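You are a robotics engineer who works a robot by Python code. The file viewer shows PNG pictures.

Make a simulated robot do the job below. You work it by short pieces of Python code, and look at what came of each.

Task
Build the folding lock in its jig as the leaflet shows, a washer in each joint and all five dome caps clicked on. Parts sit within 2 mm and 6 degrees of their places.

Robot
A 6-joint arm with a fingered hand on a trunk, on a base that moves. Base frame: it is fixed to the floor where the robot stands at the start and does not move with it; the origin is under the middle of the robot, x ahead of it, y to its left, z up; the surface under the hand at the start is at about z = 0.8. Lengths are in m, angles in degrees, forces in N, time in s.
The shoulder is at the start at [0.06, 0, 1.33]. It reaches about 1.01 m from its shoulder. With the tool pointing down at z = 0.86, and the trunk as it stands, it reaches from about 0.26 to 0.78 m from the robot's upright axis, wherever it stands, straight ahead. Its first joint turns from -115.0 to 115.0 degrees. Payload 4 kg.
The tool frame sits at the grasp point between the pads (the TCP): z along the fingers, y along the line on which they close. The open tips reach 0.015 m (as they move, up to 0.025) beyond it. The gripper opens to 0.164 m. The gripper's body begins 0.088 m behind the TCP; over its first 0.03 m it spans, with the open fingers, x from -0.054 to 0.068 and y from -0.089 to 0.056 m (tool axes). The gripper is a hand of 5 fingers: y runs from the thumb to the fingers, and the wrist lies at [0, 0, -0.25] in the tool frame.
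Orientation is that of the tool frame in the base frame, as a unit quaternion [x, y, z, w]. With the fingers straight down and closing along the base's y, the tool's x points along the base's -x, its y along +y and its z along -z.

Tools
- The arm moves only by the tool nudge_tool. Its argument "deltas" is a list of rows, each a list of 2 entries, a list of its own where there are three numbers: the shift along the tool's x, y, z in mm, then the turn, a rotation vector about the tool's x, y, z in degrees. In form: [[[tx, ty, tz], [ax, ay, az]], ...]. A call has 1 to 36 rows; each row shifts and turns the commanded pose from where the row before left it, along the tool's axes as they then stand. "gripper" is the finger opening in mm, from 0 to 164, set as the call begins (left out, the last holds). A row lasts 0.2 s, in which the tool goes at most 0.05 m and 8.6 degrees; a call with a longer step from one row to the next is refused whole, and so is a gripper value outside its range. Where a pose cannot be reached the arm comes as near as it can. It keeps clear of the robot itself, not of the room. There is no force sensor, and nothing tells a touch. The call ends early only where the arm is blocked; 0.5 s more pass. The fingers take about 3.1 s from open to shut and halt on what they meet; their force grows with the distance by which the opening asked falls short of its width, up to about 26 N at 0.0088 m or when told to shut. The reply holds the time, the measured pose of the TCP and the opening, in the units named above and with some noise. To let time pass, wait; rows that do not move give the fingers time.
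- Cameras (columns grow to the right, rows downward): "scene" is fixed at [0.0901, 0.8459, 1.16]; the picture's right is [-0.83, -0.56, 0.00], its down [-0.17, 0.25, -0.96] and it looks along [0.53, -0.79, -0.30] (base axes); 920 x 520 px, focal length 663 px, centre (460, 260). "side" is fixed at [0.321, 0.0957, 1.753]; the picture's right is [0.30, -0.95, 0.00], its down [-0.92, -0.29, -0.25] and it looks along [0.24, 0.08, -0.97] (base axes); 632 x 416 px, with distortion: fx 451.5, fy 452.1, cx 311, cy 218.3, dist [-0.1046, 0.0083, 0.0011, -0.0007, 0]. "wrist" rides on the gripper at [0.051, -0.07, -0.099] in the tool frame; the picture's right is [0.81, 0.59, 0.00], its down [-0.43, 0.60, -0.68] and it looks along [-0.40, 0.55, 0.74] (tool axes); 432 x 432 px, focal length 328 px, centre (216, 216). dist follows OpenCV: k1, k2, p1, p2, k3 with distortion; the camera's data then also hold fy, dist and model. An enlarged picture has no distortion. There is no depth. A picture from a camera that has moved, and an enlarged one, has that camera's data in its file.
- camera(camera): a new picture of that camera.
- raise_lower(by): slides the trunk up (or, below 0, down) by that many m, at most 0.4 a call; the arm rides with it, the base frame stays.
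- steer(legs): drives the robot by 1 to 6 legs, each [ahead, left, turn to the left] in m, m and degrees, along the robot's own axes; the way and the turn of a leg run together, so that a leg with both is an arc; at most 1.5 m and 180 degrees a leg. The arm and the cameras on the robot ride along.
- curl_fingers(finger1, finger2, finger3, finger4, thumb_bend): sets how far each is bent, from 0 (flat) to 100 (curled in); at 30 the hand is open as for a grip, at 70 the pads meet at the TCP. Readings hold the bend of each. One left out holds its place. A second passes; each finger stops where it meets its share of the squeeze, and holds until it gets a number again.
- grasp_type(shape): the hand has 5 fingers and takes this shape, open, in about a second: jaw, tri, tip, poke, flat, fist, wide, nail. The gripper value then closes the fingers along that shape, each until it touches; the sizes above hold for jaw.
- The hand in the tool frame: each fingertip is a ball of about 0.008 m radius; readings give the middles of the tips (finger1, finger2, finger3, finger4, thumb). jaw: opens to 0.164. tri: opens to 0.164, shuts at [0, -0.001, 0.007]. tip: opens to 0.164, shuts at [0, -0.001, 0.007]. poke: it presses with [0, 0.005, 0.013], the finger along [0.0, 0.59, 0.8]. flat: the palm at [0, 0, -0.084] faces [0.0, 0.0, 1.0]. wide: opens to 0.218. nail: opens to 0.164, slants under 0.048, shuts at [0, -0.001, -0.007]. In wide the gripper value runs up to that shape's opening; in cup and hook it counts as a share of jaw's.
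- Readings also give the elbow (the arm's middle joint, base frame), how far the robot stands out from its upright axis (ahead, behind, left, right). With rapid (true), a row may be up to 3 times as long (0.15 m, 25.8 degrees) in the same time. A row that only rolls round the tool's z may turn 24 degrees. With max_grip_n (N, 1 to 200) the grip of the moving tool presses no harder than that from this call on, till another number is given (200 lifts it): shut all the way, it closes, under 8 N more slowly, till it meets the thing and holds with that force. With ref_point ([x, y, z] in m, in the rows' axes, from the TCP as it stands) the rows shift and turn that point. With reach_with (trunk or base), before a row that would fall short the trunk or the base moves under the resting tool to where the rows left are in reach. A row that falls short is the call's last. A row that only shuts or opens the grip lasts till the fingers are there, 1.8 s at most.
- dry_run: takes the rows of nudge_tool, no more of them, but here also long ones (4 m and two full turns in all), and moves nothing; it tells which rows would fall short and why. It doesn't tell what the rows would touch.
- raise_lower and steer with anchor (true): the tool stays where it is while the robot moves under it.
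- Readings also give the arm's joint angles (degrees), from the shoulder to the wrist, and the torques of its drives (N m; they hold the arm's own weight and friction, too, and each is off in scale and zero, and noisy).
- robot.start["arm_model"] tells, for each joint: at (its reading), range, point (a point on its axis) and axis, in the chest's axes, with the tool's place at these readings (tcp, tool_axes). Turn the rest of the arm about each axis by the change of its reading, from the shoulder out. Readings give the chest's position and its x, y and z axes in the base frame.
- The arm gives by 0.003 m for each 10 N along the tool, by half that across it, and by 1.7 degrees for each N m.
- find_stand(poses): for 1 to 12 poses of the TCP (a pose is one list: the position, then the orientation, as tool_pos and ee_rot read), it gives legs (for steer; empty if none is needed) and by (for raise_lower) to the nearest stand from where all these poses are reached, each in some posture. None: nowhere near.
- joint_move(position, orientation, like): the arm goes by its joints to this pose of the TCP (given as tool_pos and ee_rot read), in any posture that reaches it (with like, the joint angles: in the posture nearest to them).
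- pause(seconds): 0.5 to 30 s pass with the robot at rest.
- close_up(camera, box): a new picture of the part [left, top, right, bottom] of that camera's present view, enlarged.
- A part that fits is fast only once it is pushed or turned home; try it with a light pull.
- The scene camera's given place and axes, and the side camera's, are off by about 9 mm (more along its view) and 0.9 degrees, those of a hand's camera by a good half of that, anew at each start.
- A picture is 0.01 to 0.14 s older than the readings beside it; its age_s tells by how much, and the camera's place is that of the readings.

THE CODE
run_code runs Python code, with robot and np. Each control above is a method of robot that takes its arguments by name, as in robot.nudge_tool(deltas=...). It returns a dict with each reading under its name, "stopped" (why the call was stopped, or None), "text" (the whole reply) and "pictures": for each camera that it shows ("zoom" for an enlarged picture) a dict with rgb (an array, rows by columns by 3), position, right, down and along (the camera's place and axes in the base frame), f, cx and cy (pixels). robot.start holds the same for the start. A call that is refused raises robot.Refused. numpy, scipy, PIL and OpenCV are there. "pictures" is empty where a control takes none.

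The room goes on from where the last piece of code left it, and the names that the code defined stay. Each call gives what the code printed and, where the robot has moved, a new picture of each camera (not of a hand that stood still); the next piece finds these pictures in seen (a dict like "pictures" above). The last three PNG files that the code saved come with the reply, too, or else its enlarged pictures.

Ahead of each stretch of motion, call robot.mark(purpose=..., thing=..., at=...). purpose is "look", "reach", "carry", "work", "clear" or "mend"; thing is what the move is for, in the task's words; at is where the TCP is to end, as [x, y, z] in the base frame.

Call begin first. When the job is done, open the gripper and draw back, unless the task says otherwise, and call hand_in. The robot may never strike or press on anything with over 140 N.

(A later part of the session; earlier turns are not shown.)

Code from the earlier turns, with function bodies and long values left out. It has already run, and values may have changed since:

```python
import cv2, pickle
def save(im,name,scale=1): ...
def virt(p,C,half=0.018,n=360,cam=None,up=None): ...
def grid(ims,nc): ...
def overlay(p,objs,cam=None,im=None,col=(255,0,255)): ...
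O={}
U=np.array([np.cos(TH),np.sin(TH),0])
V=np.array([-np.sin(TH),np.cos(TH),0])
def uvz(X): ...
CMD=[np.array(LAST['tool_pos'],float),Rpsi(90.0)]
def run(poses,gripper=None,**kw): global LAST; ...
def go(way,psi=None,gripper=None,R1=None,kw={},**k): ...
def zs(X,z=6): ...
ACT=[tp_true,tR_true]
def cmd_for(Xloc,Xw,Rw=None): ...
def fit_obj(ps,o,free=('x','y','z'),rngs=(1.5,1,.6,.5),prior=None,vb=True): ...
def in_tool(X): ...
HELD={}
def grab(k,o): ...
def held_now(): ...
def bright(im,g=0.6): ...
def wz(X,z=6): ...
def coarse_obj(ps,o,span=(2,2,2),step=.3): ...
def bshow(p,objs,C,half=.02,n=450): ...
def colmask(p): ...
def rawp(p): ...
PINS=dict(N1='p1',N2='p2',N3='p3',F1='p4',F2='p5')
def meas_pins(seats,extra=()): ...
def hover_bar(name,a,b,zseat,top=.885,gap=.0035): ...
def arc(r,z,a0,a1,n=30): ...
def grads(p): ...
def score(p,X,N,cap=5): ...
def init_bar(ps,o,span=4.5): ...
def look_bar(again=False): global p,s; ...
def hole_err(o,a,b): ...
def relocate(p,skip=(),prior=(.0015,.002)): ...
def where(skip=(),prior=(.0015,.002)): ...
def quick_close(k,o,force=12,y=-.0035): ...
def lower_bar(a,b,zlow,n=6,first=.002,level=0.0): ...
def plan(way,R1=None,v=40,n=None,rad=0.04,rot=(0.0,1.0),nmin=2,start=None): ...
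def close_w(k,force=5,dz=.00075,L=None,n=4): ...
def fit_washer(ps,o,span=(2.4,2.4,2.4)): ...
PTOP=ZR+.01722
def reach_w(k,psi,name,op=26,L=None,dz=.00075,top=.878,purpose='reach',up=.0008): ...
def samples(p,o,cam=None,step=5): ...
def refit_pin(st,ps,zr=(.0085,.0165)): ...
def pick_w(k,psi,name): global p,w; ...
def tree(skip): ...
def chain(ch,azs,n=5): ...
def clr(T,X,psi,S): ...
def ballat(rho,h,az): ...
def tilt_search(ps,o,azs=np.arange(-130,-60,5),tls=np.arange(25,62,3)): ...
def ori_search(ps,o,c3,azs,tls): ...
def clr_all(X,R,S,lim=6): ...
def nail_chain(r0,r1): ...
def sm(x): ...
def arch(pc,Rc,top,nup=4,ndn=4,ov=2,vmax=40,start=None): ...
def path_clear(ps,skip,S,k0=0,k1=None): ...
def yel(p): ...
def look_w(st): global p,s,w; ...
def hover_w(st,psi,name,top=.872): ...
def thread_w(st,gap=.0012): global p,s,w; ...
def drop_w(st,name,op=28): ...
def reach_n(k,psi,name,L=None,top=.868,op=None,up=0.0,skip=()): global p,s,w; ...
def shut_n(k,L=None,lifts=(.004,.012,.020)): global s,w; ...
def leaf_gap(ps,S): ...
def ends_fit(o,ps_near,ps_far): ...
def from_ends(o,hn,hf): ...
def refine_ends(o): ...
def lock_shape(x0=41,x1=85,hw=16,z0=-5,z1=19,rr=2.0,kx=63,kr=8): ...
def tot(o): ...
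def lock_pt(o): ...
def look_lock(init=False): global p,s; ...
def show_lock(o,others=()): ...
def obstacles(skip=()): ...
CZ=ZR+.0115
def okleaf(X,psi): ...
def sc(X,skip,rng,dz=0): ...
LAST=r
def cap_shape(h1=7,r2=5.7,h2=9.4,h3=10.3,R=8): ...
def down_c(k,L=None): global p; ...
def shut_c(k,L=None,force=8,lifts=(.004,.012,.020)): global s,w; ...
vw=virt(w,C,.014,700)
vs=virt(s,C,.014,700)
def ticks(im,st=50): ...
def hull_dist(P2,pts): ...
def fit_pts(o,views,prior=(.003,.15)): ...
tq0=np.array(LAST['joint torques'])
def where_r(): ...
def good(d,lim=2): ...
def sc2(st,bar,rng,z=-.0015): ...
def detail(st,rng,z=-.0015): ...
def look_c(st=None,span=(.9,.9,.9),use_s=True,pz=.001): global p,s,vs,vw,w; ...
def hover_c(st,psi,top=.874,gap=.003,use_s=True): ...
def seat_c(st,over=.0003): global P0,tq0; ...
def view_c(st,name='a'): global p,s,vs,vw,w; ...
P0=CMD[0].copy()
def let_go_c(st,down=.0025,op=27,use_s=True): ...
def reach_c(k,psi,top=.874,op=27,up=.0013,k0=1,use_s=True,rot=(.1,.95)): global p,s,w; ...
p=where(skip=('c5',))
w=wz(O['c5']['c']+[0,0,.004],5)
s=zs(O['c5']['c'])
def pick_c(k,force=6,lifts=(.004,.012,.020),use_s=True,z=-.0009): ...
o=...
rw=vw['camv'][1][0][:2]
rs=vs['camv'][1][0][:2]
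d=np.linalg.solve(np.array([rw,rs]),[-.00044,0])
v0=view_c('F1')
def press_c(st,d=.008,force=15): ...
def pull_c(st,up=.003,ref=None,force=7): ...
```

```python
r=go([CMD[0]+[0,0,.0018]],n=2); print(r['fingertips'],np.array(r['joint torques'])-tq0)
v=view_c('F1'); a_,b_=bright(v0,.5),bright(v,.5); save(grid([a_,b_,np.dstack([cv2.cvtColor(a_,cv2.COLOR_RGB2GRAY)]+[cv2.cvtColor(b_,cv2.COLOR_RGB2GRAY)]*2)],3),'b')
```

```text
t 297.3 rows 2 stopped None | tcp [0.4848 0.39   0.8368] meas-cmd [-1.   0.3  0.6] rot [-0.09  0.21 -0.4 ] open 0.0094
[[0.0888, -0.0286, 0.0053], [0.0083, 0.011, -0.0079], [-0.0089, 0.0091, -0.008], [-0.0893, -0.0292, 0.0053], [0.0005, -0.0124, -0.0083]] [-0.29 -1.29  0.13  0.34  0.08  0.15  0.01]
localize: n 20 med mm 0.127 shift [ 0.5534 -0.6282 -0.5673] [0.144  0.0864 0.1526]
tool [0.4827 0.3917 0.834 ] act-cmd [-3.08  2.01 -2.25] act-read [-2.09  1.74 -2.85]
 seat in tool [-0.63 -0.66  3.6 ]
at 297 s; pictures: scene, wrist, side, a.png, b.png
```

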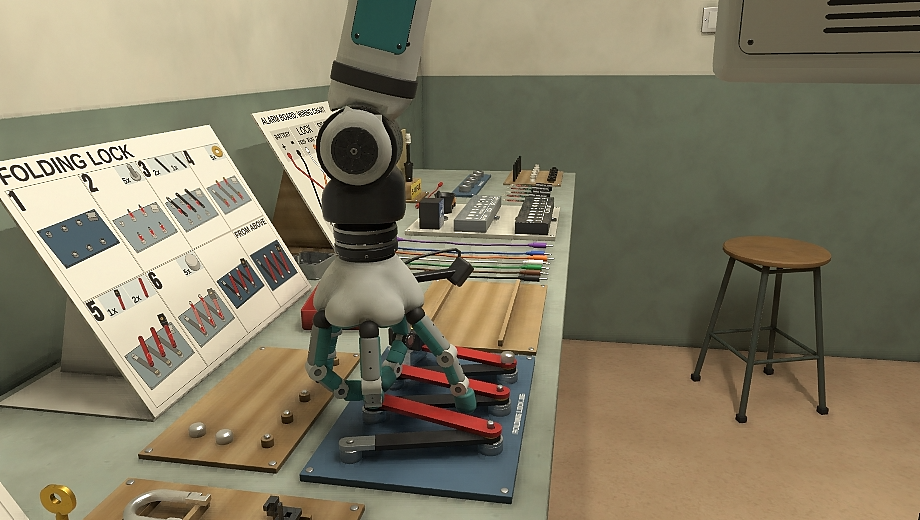

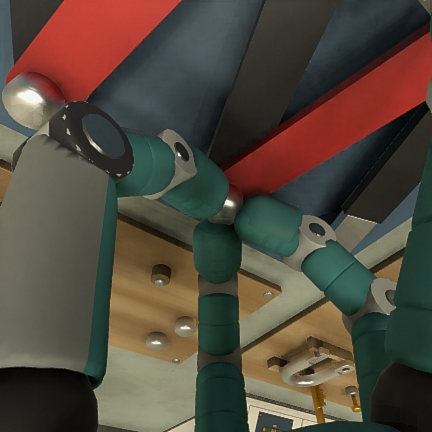

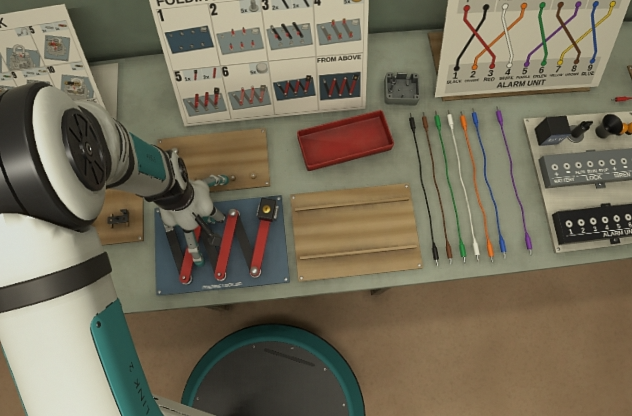

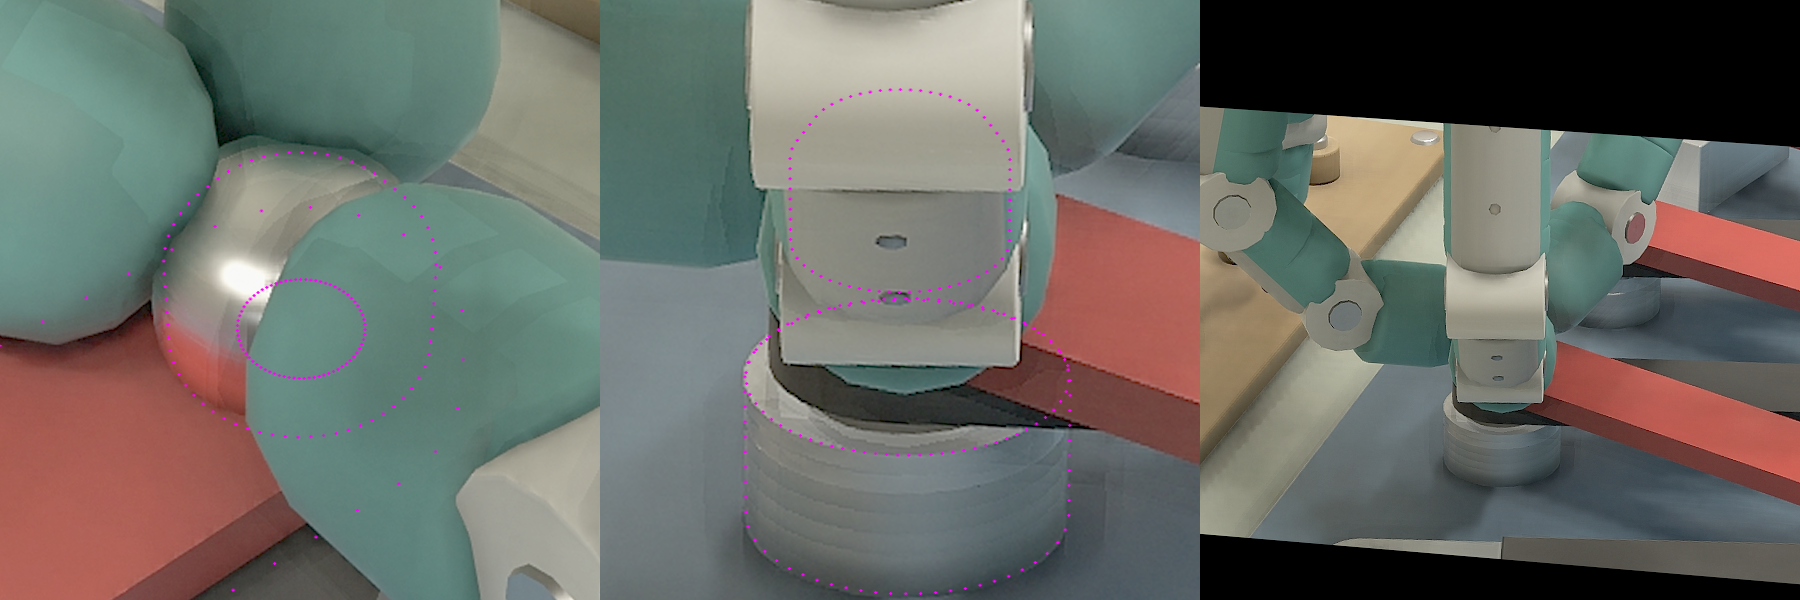

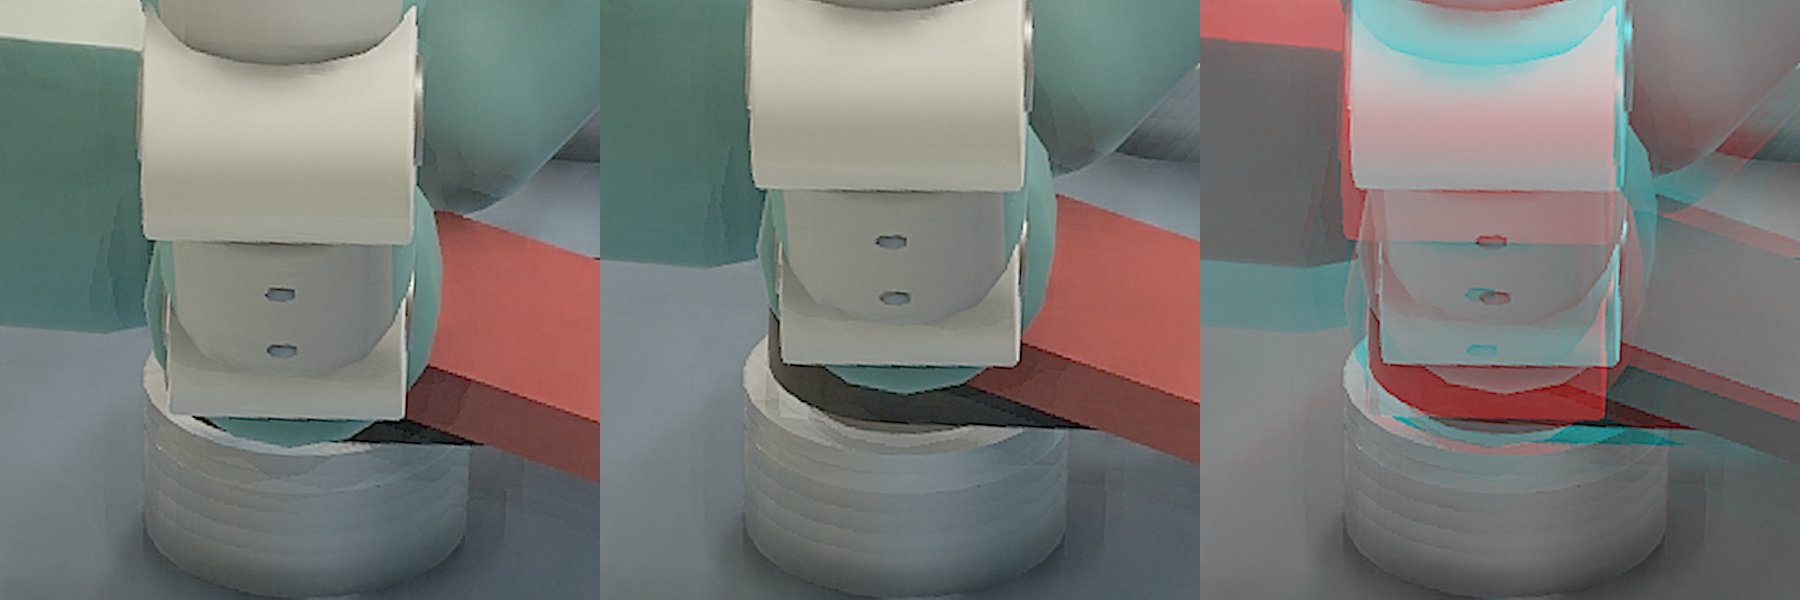

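```python
a_=let_go_c('F1',op=26,use_s=False,down=.0028)
_rc=reach_c
def reach_c2(k,psi,**kw):
    global w,s
    O[k]['held']=False; c0=O[k]['c'].copy(); _rc(k,psi,**kw)
    o=coarse_obj([colmask(w),colmask(s)],dict(O[k],c=c0),span=(2.1,2.1,0),step=.3); o=fit_obj([colmask(w),colmask(s)],o,free=('x','y'),rngs=(.6,.4,.3)); O[k]['c']=o['c']; print('in tool',in_tool(o['c'])*1e3)
    return [bshow(q,[O[k]],O[k]['c']+[0,0,.004],n=432) for q in(w,s)]
b_=reach_c2('c1',58,top=.868,op=26,rot=(.12,.75)); save(grid(a_+b_,4),'a')
```

```text
t 297.9 rows 1 stopped None | tcp [0.4851 0.3894 0.8348] meas-cmd [-0.7 -0.3  1.4] rot [-0.09  0.21 -0.4 ] open 0.0095
t 299.4 rows 1 stopped None | tcp [0.485  0.3897 0.8345] meas-cmd [-0.8 -0.   1.1] rot [-0.09  0.21 -0.4 ] open 0.0265
[[0.1112, -0.0355, -0.0091], [0.0123, 0.0165, -0.0078], [-0.0124, 0.0166, -0.0078], [-0.1091, -0.0361, -0.0065], [0.0002, -0.0198, -0.0081]]
localize: n 23 med mm 0.105 shift [ 0.2198 -0.4737 -0.3998] [0.1861 0.1072 0.0234]
tool [0.4829 0.3922 0.8314] act-cmd [-2.86  2.51 -1.97] rot [ 0.1   0.32 -0.38] act-read [-2.08  2.54 -3.06]
fit cap ('x', 'y', 'z', 'rx', 'ry') moved [-0.24 -0.05 -0.01  0.18 -0.59] sd [0.11 0.19 0.16 1.53 1.1 ] [(61, 0.033)]
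 cap off ring [0.16 0.54] over bar 0.29 tilt [ 0.2 -0.6]
path 13 (np.float64(6.6), 'c2') 18.6
t 302.4 rows 13 stopped None | tcp [0.6184 0.5044 0.8069] meas-cmd [ 1.1 -0.3 -0.7] rot [ 0.06  0.16 -0.24] open 0.0266
[[0.1123, -0.0371, -0.0111], [0.0123, 0.0165, -0.0078], [-0.0121, 0.0171, -0.0077], [-0.108, -0.0353, -0.0073], [0.0002, -0.0198, -0.0081]] [-0.43, -27.72, 0.68, -7.55, 0.01, 0.09, 0.05]
localize: n 5 med mm 0.032 shift [ 0.2334  0.0535 -0.3271] [ 0.0405 -0.0188  0.1125]
tool [0.6158 0.5061 0.8048] act-cmd [-1.49  1.41 -2.79] rot [ 0.1   0.14 -0.13] act-read [-2.61  1.69 -2.09]
fit cap ('x', 'y') moved [-0.02  0.01] sd [0.03 0.03] [(65, 0.023), (65, 0.032)]
in tool [ 1.2204 -1.0387 -0.0989]
fit cap ('x', 'y') moved [-0.02  0.01] sd [0.03 0.03] [(65, 0.024), (65, 0.033)]
in tool [ 1.2201 -1.0383 -0.0989]
at 302 s; pictures: scene, wrist, side, a.png
```

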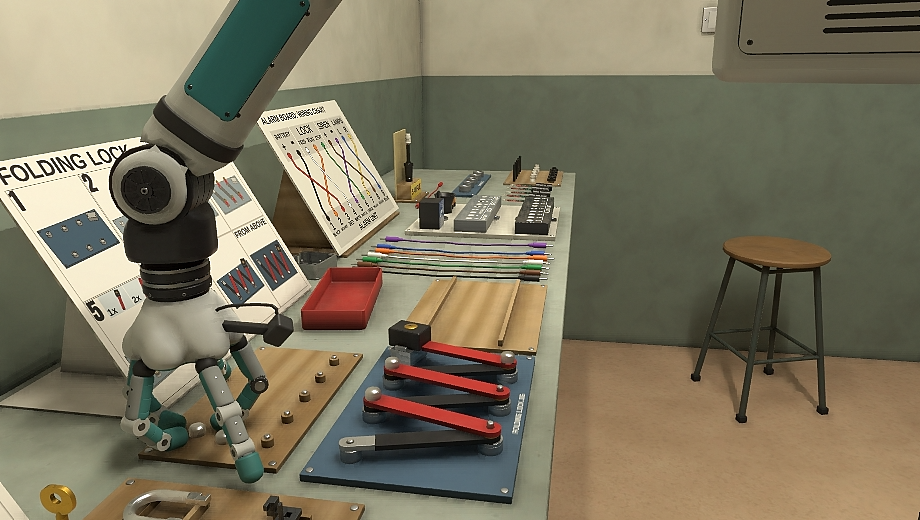

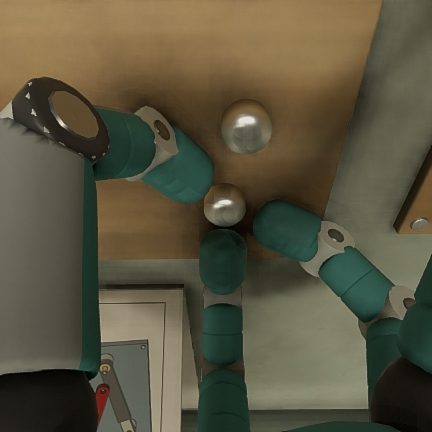

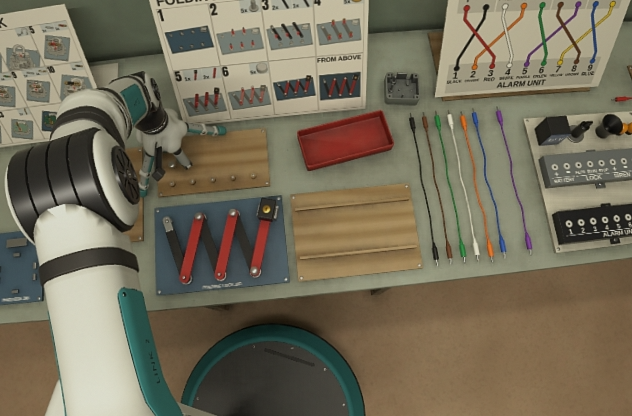

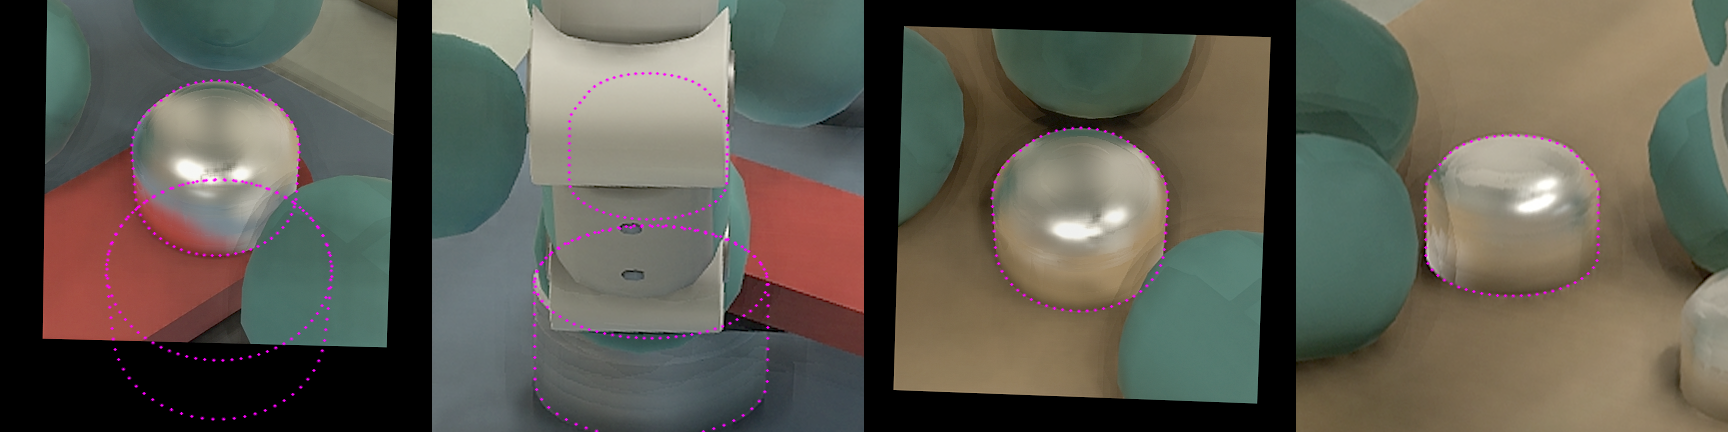

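```python
save(grid(pick_c('c1',z=-.0008),2),'a')
meas_pins(['N2','N1'])
detail('N2',range(18,30,2),z=-.0005); detail('N1',range(18,30,3),z=-.0005)
```

```text
t 303.1 rows 1 stopped None | tcp [0.6179 0.5044 0.8068] meas-cmd [ 1.4 -0.7 -0.1] rot [ 0.17  0.13 -0.13] open 0.0266
t 305.0 rows 3 stopped None | tcp [0.6174 0.5029 0.8077] meas-cmd [ 0.9 -2.2  0.8] rot [-0.28 -0.22 -0.35] open 0.0129
[[0.1002, -0.0322, -0.0004], [0.0081, 0.0113, -0.0082], [-0.0088, 0.0115, -0.0075], [-0.1035, -0.0341, -0.0032], [0.0002, -0.0141, -0.0081]] [-1.02, -25.39, 0.65, -6.14, 0.32, 0.02, 0.18]
t 306.0 rows 3 stopped None | tcp [0.6159 0.5038 0.8292] meas-cmd [-0.6 -1.3  2.3] rot [ 0.06  0.16 -0.24] open 0.0119
[[0.0897, -0.029, 0.0049], [0.0081, 0.0113, -0.0082], [-0.0088, 0.0115, -0.0075], [-0.0937, -0.0309, 0.0022], [-0.0002, -0.014, -0.0082]]
localize: n 3 med mm 0.019 shift [-0.2742 -0.3328  0.5904] [ 0.0097 -0.0212  0.0713]
tool [0.614  0.5065 0.8256] act-cmd [-2.5   1.37 -1.31] rot [ 0.07  0.14 -0.17] act-read [-1.92  2.7  -3.61]
fit cap ('x', 'y', 'z', 'rx', 'ry') moved [ 0.2   0.01  0.    0.43 -2.69] sd [0.06 0.06 0.05 0.8  0.72] [(43, 0.072), (41, 0.077)]
 cap in tool [ 0.18 -0.73  0.2 ] tilt [ 0.4 -2.7] 
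N2 [-0.05 -0.1  -2.78]
N1 [ 0.16  0.19 -2.78]
18 shut  26.0 b3     open  26.3 b3     droop   6.1 b3     swing   6.9 b1    
20 shut  26.7 b3     open  25.6 b3     droop   7.8 b1     swing   8.4 b1    
22 shut  26.0 b3     open  24.8 b3     droop   9.5 b6     swing  10.3 b1    
24 shut  25.3 b3     open  24.0 b3     droop   7.2 b6     swing   9.6 b6    
26 shut  24.6 b3     open  23.4 b3     droop   5.2 b6     swing   7.8 b6    
28 shut  24.0 b3     open  22.7 b3     droop   3.6 b6     swing   5.9 b4    
18 shut  27.2 b2     open  25.9 b2     droop  14.7 b5     swing  16.7 b5    
21 shut  28.0 b2     open  26.7 b2     droop  11.0 b5     swing  13.2 b5    
24 shut  25.0 b6     open  25.3 b6     droop   7.6 b5     swing  10.1 b5    
27 shut  19.6 b6     open  20.0 b6     droop   4.8 b5     swing   7.7 b5
at 306 s; pictures: scene, wrist, side, a.png
```

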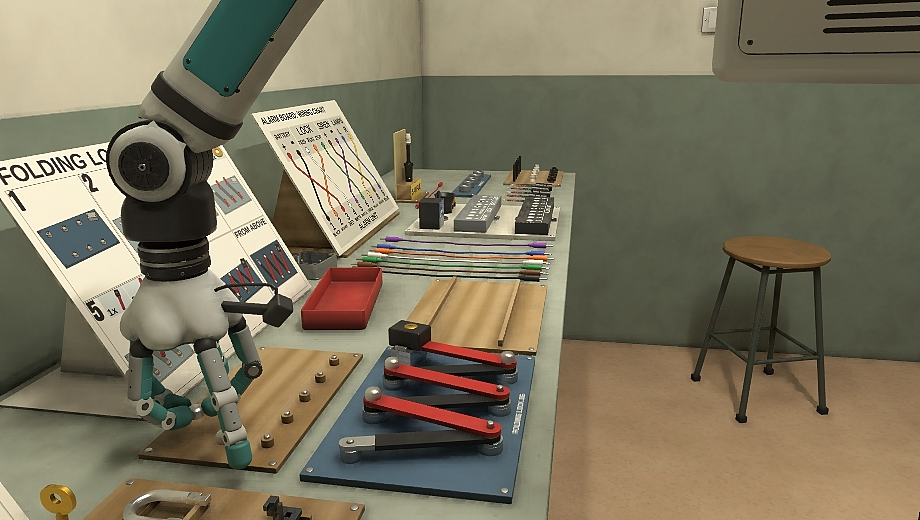

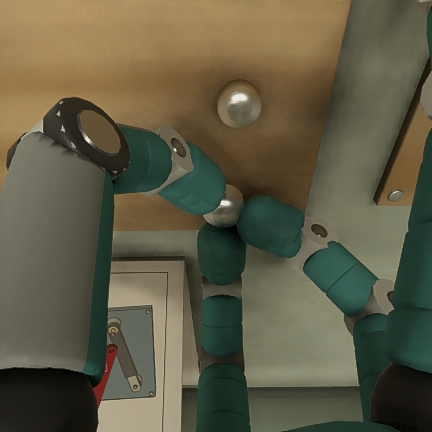

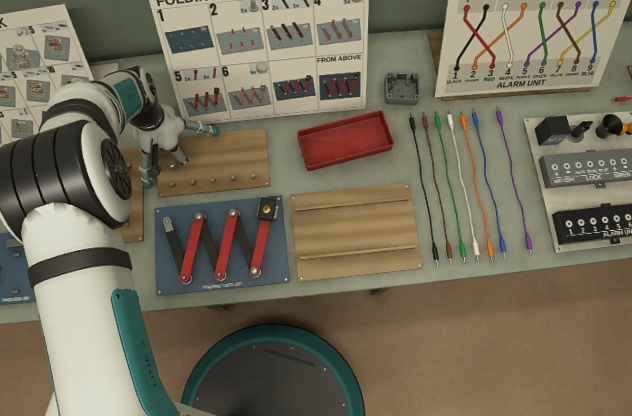

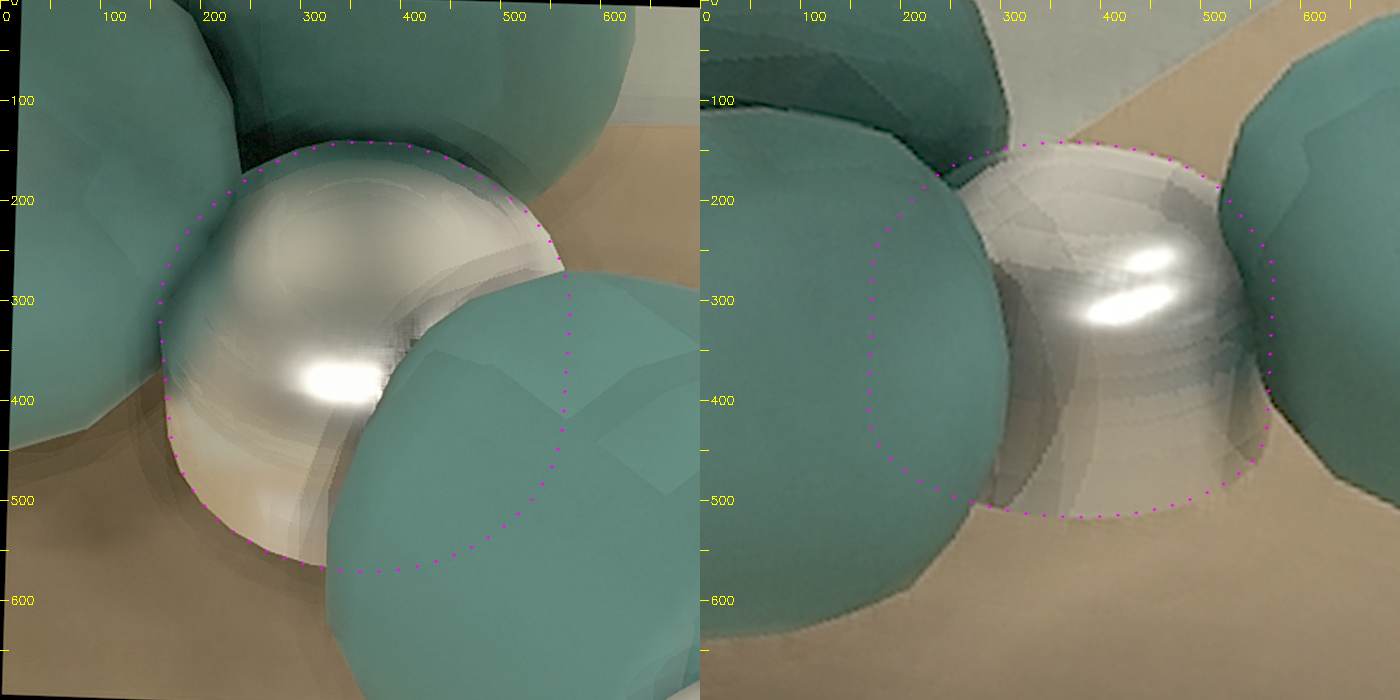

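```python
def look_c(st=None,span=(.6,.6,.6),use_s=True,pz=.001):
    global p,s,w,vw,vs
    p=where(); o=held_now(); s=zs(o['c']+[0,0,.003]); w=wz(o['c']+[0,0,.003],6); ps_=[rawp(w)]+([rawp(s)] if use_s else [])
    if span is not None and not st: o=coarse_obj(ps_,o,span=span,step=.3)
    o=fit_obj(ps_,o,free=('x','y','z','rx','ry'),rngs=(.5,.4,.3,.2),prior=dict(x=.001,y=.001,z=pz,rx=.04,ry=.04))
    grab(HELD['k'],o); ob=[o]; msg=''
    if st: pin=O[PINS[st]]; ob.append(pin); msg=f"to pin xy {np.round((o['c']-pin['c'])[:2]*1e3,2)} over pin top {(o['c'][2]-PTOP)*1e3:.2f} over bar {(o['c'][2]-CZ)*1e3:.2f}"
    print(' cap in tool',np.round(HELD['L']*1e3,2),'tilt',np.round(np.degrees([o['rx'],o['ry']]),1),msg)
    C=ACT[0]+ACT[1]@np.array([.0005,0,-.002]); vw=virt(w,C,.014,700); vs=virt(s,C,.014,700)
    return [ticks(overlay(v,ob,cam=v['camv'],im=bright(v,.55))) for v in(vw,vs)]
save(grid(hover_c('N2',24,top=.876),2),'a')
```

```text
path 16 (np.float64(7.8), 'b6') (np.float64(8.2), 'b5') 30.3
t 309.6 rows 16 stopped None | tcp [0.3865 0.3092 0.8416] meas-cmd [0.3 0.9 1. ] rot [-0.07  0.13 -0.1 ] open 0.0115
[[0.0897, -0.029, 0.0049], [0.0081, 0.0113, -0.0082], [-0.0088, 0.0115, -0.0075], [-0.0937, -0.0309, 0.0022], [-0.0002, -0.014, -0.0082]]
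localize: n 25 med mm 0.132 shift [-0.3317 -0.2681  0.5072] [-0.0444  0.0398  0.068 ]
tool [0.3843 0.3101 0.8397] act-cmd [-1.83  1.88 -0.87] rot [-0.11  0.17 -0.03] act-read [-2.17  0.95 -1.89]
fit cap ('x', 'y', 'z', 'rx', 'ry') moved [ 0.81 -0.23 -0.51  1.7  -4.22] sd [0.06 0.05 0.07 0.64 0.86] [(11, 0.028), (18, 0.102)]
 cap in tool [-0.35 -0.08  0.72] tilt [ 0.4 -6.6] to pin xy [2.43 1.14] over pin top 2.93 over bar 8.65
at 310 s; pictures: scene, wrist, side, a.png
```

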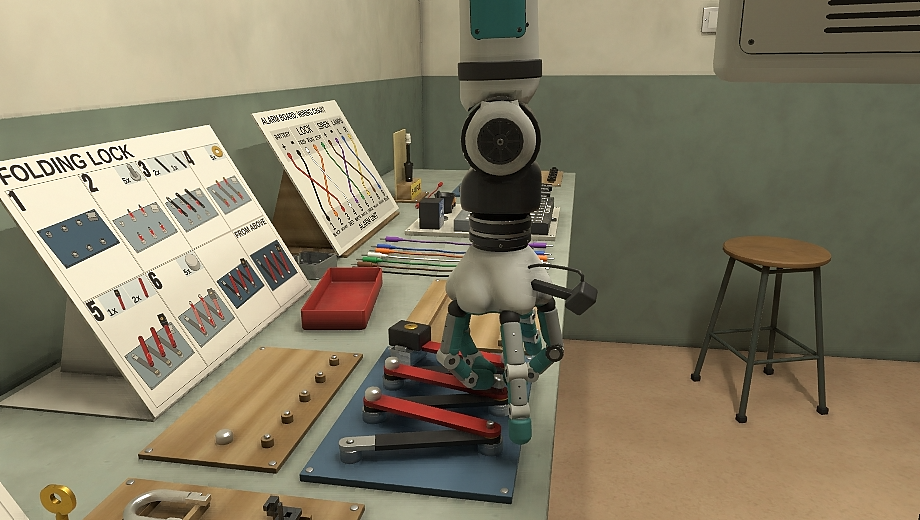

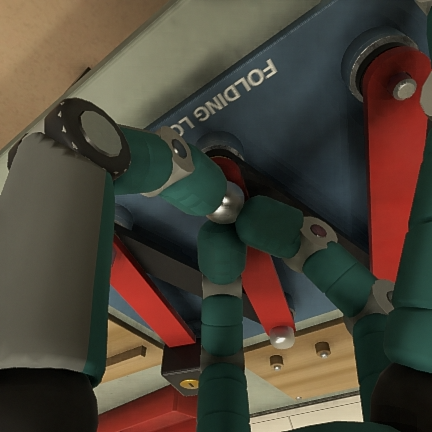

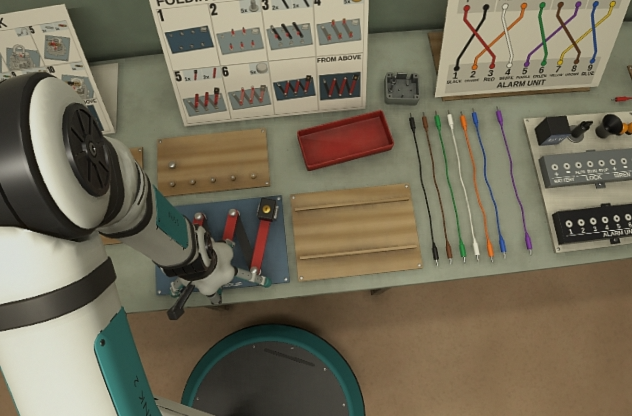

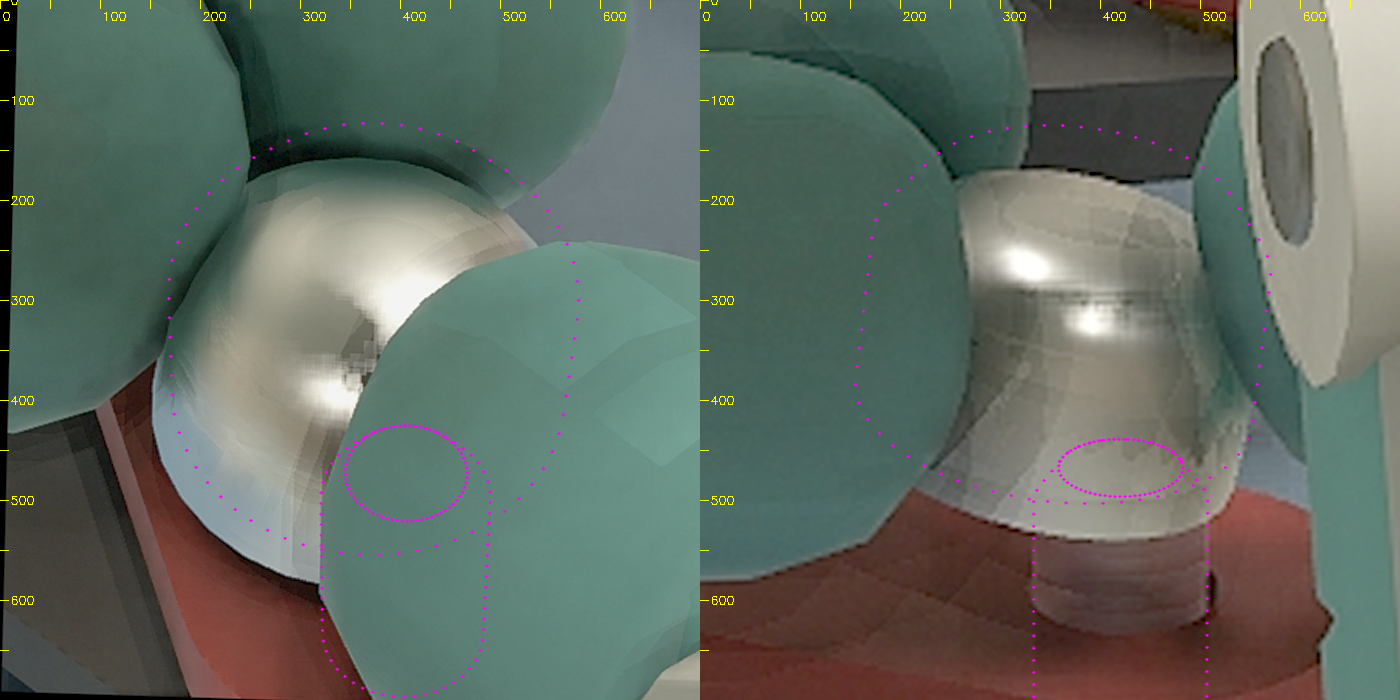

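```python
o=fit_pts(dict(O['c1'],c=ACT[0]+ACT[1]@np.array([.0006,.0002,.002]),rx=0,ry=0),[(vw,[(250,181),(290,165),(340,157),(390,160),(440,172),(480,192),(510,217),(535,243),(160,350),(153,390),(153,440),(168,490),(200,532),(245,563),(290,579),(320,584)]),(vs,[(262,177),(300,170),(340,169),(390,176),(440,190),(485,212),(553,410),(545,450),(533,492),(515,520),(470,537),(400,540),(330,533),(270,518),(220,495)])],prior=(.003,.3))
o2=fit_obj([rawp(w),rawp(s)],o,free=('x','y','z','rx','ry'),rngs=(.3,.2),prior=dict(x=.0005,y=.0005,z=.0005,rx=.03,ry=.03))
for q in(o,o2): print(in_tool(q['c'])*1e3,np.degrees([q['rx'],q['ry']]),(q['c']-O['p2']['c'])*1e3,(q['c'][2]-PTOP)*1e3)
save(grid([overlay(v,[o2,O['p2']],cam=v['camv'],im=bright(v)) for v in(vw,vs)],2),'a')
ims=[]; X=O['p1']['c']+[0,0,.017]; w_=wz(X,6); s_=zs(X); refit_pin('N1',[colmask(w_),colmask(s_)],zr=(.0148,.0182)); save(grid([bshow(q,[O['p1']],X,half=.012,n=432) for q in(w_,s_)],2),'b')
```

```text
rms mm 0.119 sd [0.07 0.07 0.05 0.54 0.74]
fit cap ('x', 'y', 'z', 'rx', 'ry') moved [-0.07 -0.01  0.03  0.42  0.42] sd [0.06 0.04 0.05 0.5  0.67] [(36, 0.039), (36, 0.029)]
[0.5395 0.3737 2.2298] [  6.0123 -10.3793] [ 2.4867  2.1373 21.4132] 1.41316921524548
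[0.5569 0.3044 2.2024] [ 6.4368 -9.9607] [ 2.4163  2.1252 21.4405] 1.4405428685081434
fit sides ('x', 'y') moved [-0.01  0.01] sd [0.02 0.02] [(39, 0.012), (39, 0.01)]
 pin N1 moved [-0.16  0.31  0.  ] off ring [ 0.13  0.54 -2.78]
at 310 s; pictures: a.png, b.png
```

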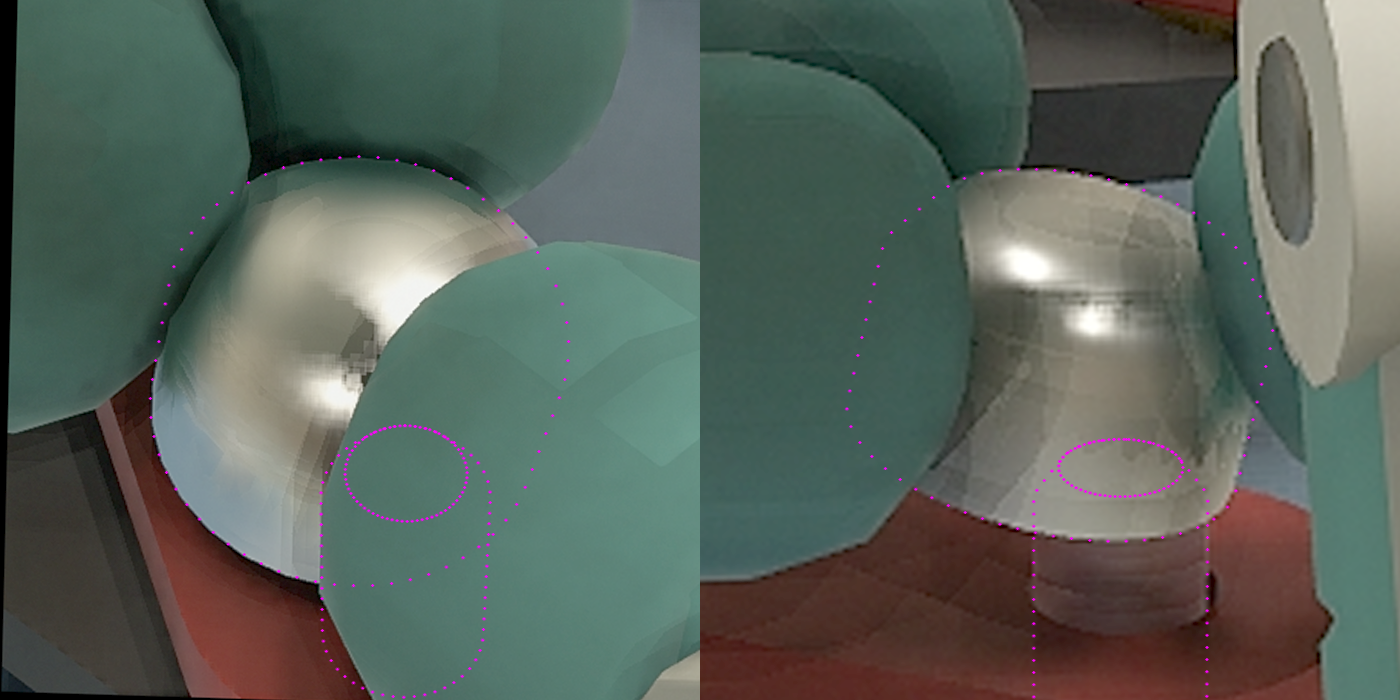

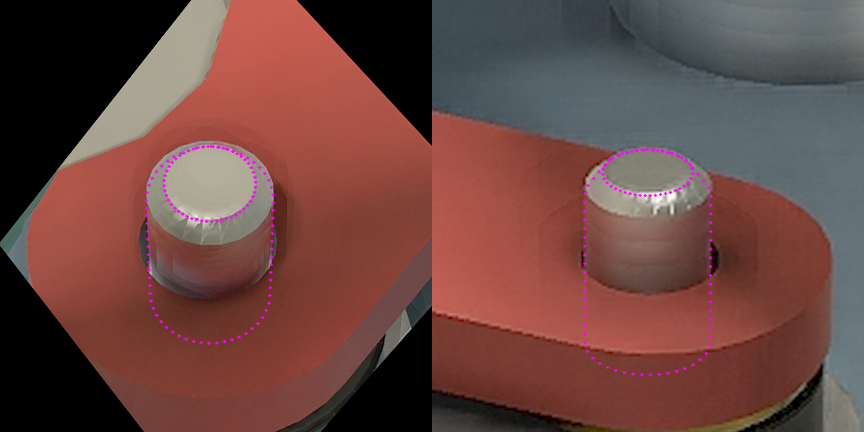

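```python
grab('c1',o2); d=(O['p2']['c']-o2['c'])*[.62,.85,0]
r=go([CMD[0]+d+[0,0,.0003]],n=2)
save(grid(look_c('N2'),2),'a')
```

```text
t 310.2 rows 2 stopped None | tcp [0.3831 0.3063 0.842 ] meas-cmd [-1.6 -0.2  1.1] rot [-0.13  0.04 -0.19] open 0.0113
localize: n 24 med mm 0.156 shift [-0.8802 -0.5309  0.9589] [-0.0524  0.0904  0.1283]
tool [0.3819 0.3078 0.8398] act-cmd [-2.74  1.32 -1.1 ] rot [-0.19  0.13 -0.07] act-read [-1.17  1.48 -2.22]
fit cap ('x', 'y', 'z', 'rx', 'ry') moved [-0.11 -0.01 -0.07  0.47 -0.21] sd [0.06 0.04 0.05 0.53 0.7 ] [(36, 0.028), (37, 0.024)]
 cap in tool [0.59 0.2  2.27] tilt [  6.8 -10.2] to pin xy [-0.1  -0.25] over pin top 1.44 over bar 7.16
at 310 s; pictures: scene, wrist, side, a.png
```

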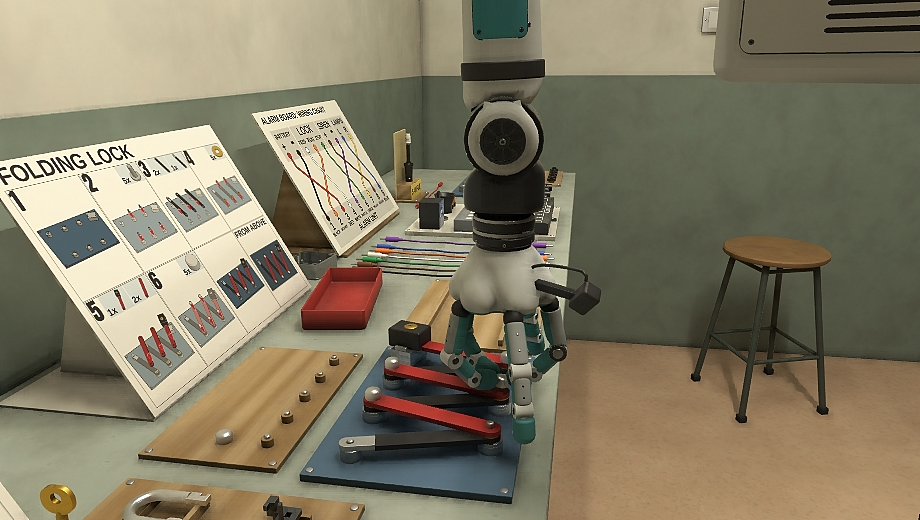

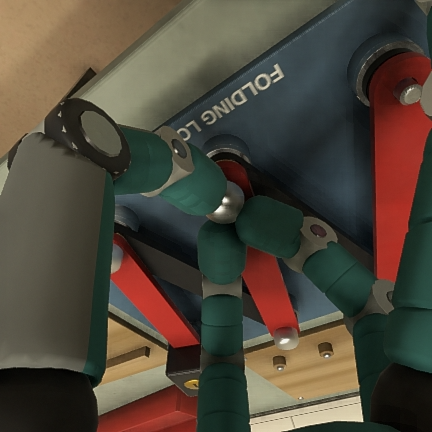

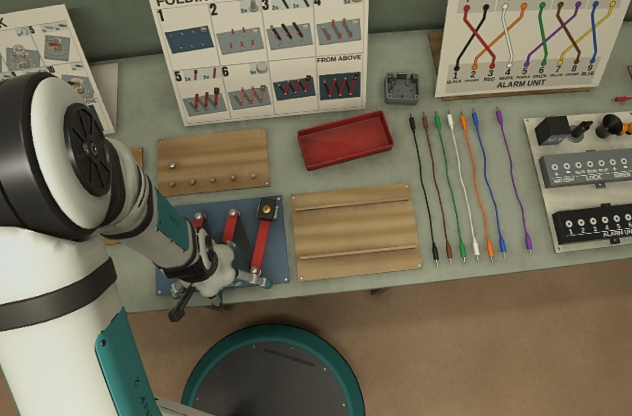

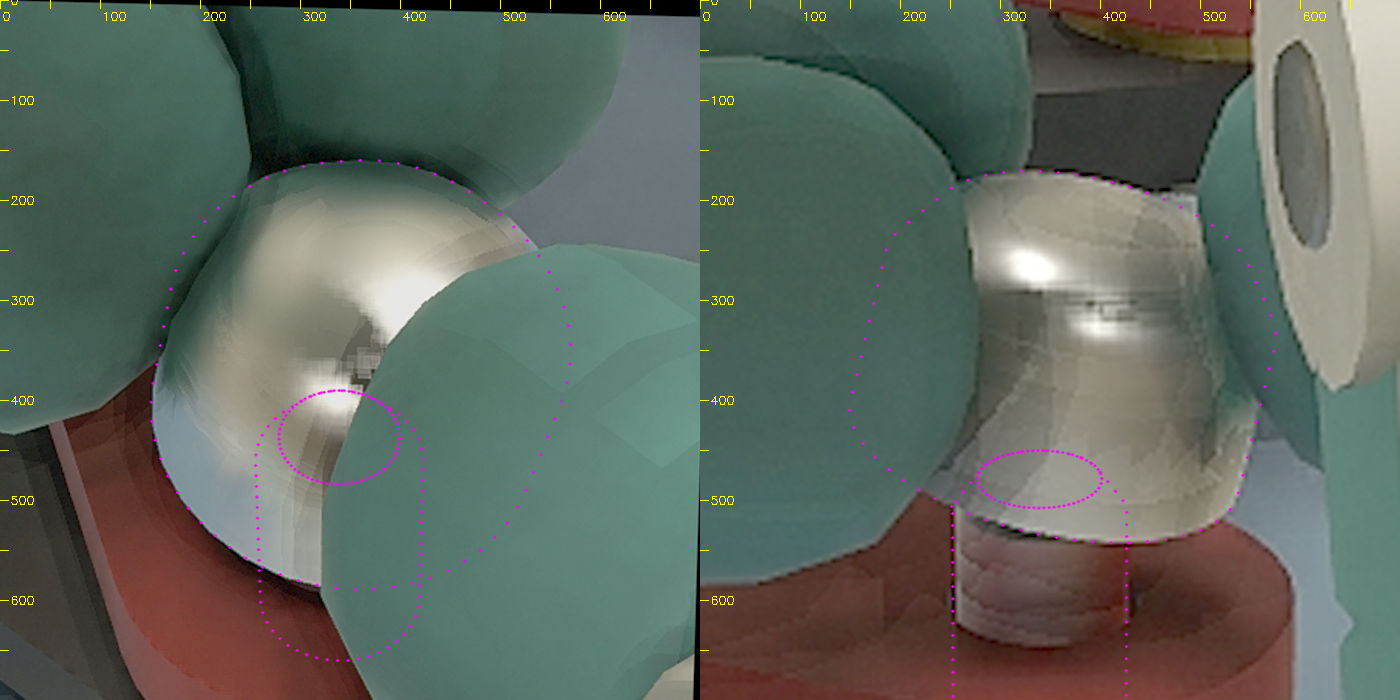

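```python
def seat_tilt(st,over=.0012):
    global tq0,P0
    pin=O[PINS[st]]['c']; top_L=HELD['L']+HELD['R']@np.array([0,0,.006]); R_=CMD[1].copy()
    p2,_=cmd_for(HELD['L'],np.r_[pin[:2],PTOP-.002]); p3,_=cmd_for(top_L,np.r_[pin[:2],CZ+.006-over]); p1=(CMD[0]+p2)/2; p1[:2]=p2[:2]
    tq0=np.array(LAST['joint torques'])
    r=run([(p1,R_),(p2,R_),(p2+(p3-p2)*.55,R_),(p3,R_)]); print(r['fingertips'],np.array(r['joint torques'])-tq0); P0=CMD[0].copy()
seat_tilt('N2'); v0=view_c('N2')
```

```text
t 311.5 rows 4 stopped None | tcp [0.385  0.3067 0.836 ] meas-cmd [-0.8 -0.7  3.3] rot [-0.13  0.04 -0.1 ] open 0.0119
[[0.0897, -0.029, 0.0049], [0.0081, 0.0113, -0.0082], [-0.0088, 0.0115, -0.0075], [-0.0937, -0.0309, 0.0022], [-0.0002, -0.014, -0.0082]] [ 0.16  1.6  -0.45 -0.11 -0.04 -0.06  0.06]
localize: n 26 med mm 0.109 shift [-0.1194 -0.2447  0.8833] [-0.039   0.1445  0.0823]
tool [0.3823 0.3089 0.8343] act-cmd [-3.48  1.48  1.62] act-read [-2.65  2.21 -1.72]
 seat in tool [-0.07 -0.45  3.93]
at 311 s; pictures: scene, wrist, side, a.png
```

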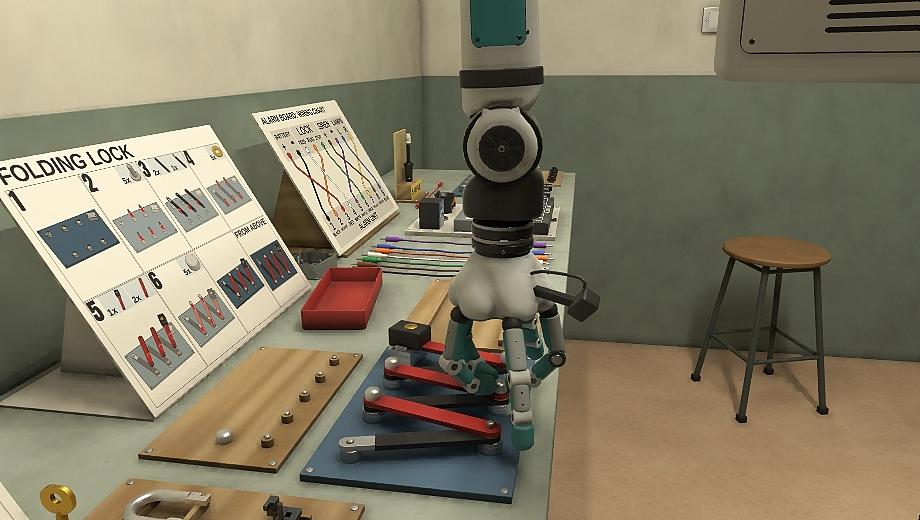

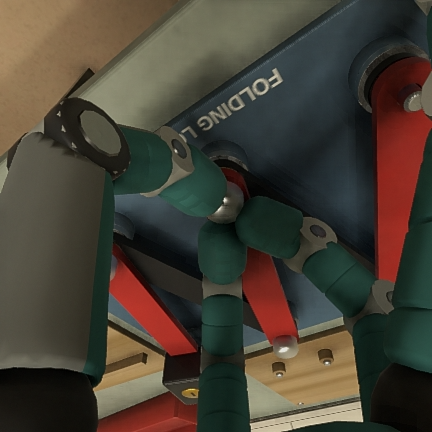

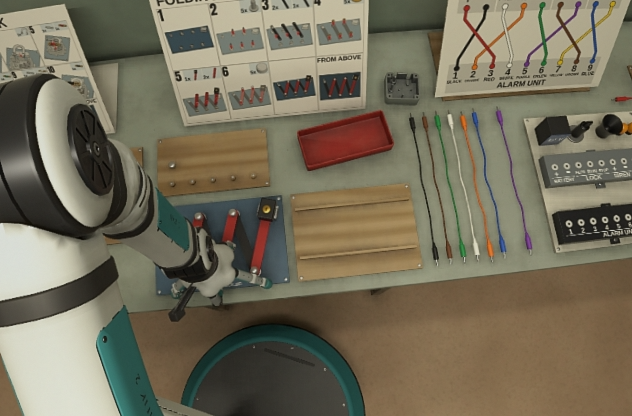

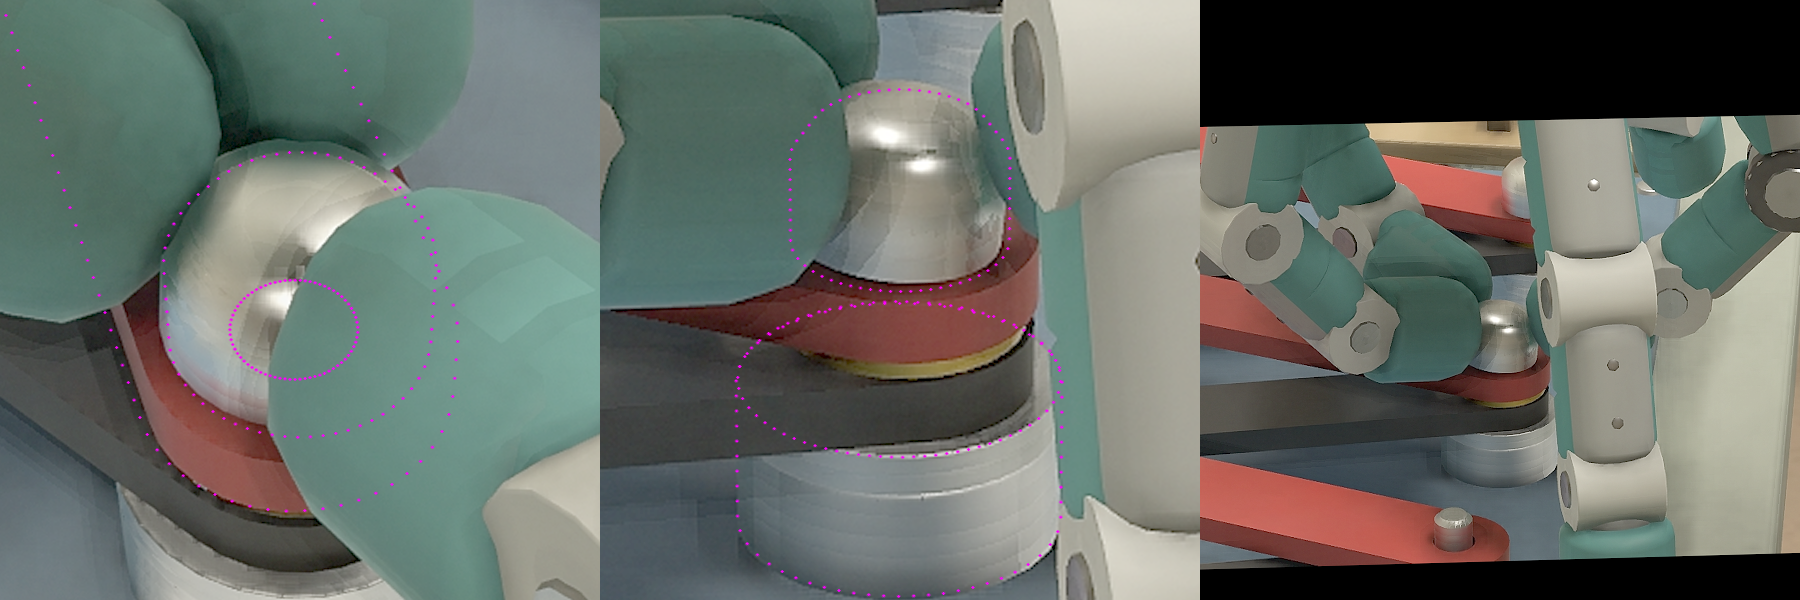

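```python
press_c('N2',d=.0085); v1=view_c('N2','c')
zs_=in_tool(np.r_[O['p2']['c'][:2],CZ])[2]; print(zs_)
v2=pull_c('N2',up=.0035,ref=v1)
```

```text
t 312.8 rows 4 stopped None | tcp [0.3847 0.3067 0.83  ] meas-cmd [-1.1 -0.7  5.8] rot [-0.13  0.04 -0.1 ] open 0.0155
[[0.0902, -0.0293, 0.005], [0.0091, 0.0103, -0.0096], [-0.01, 0.011, -0.0089], [-0.0909, -0.0291, 0.0053], [0.0, -0.0123, -0.0101]] [ 0.83  5.98 -0.08 -1.77 -0.12 -0.48  0.05]
localize: n 26 med mm 0.13 shift [-0.003   0.1295  0.7123] [-0.1072  0.1121  0.0517]
tool [0.3814 0.3087 0.8274] act-cmd [-4.41  1.29  3.26] act-read [-3.29  2.02 -2.57]
 seat in tool [-0.3   0.48 -2.92]
-0.0029231260182737227
t 314.3 rows 4 stopped None | tcp [0.3857 0.3079 0.836 ] meas-cmd [-0.1  0.5 -0.2] rot [-0.13  0.04 -0.1 ] open 0.0092
[[0.0902, -0.0293, 0.005], [0.0054, 0.0079, -0.0087], [-0.0071, 0.0095, -0.0091], [-0.0895, -0.0293, 0.0057], [0.0006, -0.0102, -0.009]] [-0.36  0.21  0.17 -0.38 -0.01 -0.13  0.03]
localize: n 24 med mm 0.152 shift [0.0636 0.1164 0.3416] [-0.0707  0.0565  0.0465]
tool [0.3834 0.3096 0.8346] act-cmd [-2.45  2.14 -1.54] act-read [-2.32  1.66 -1.37]
 seat in tool [-0.24 -1.66  4.28]
at 314 s; pictures: scene, wrist, side, c.png, a.png, b.png
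```

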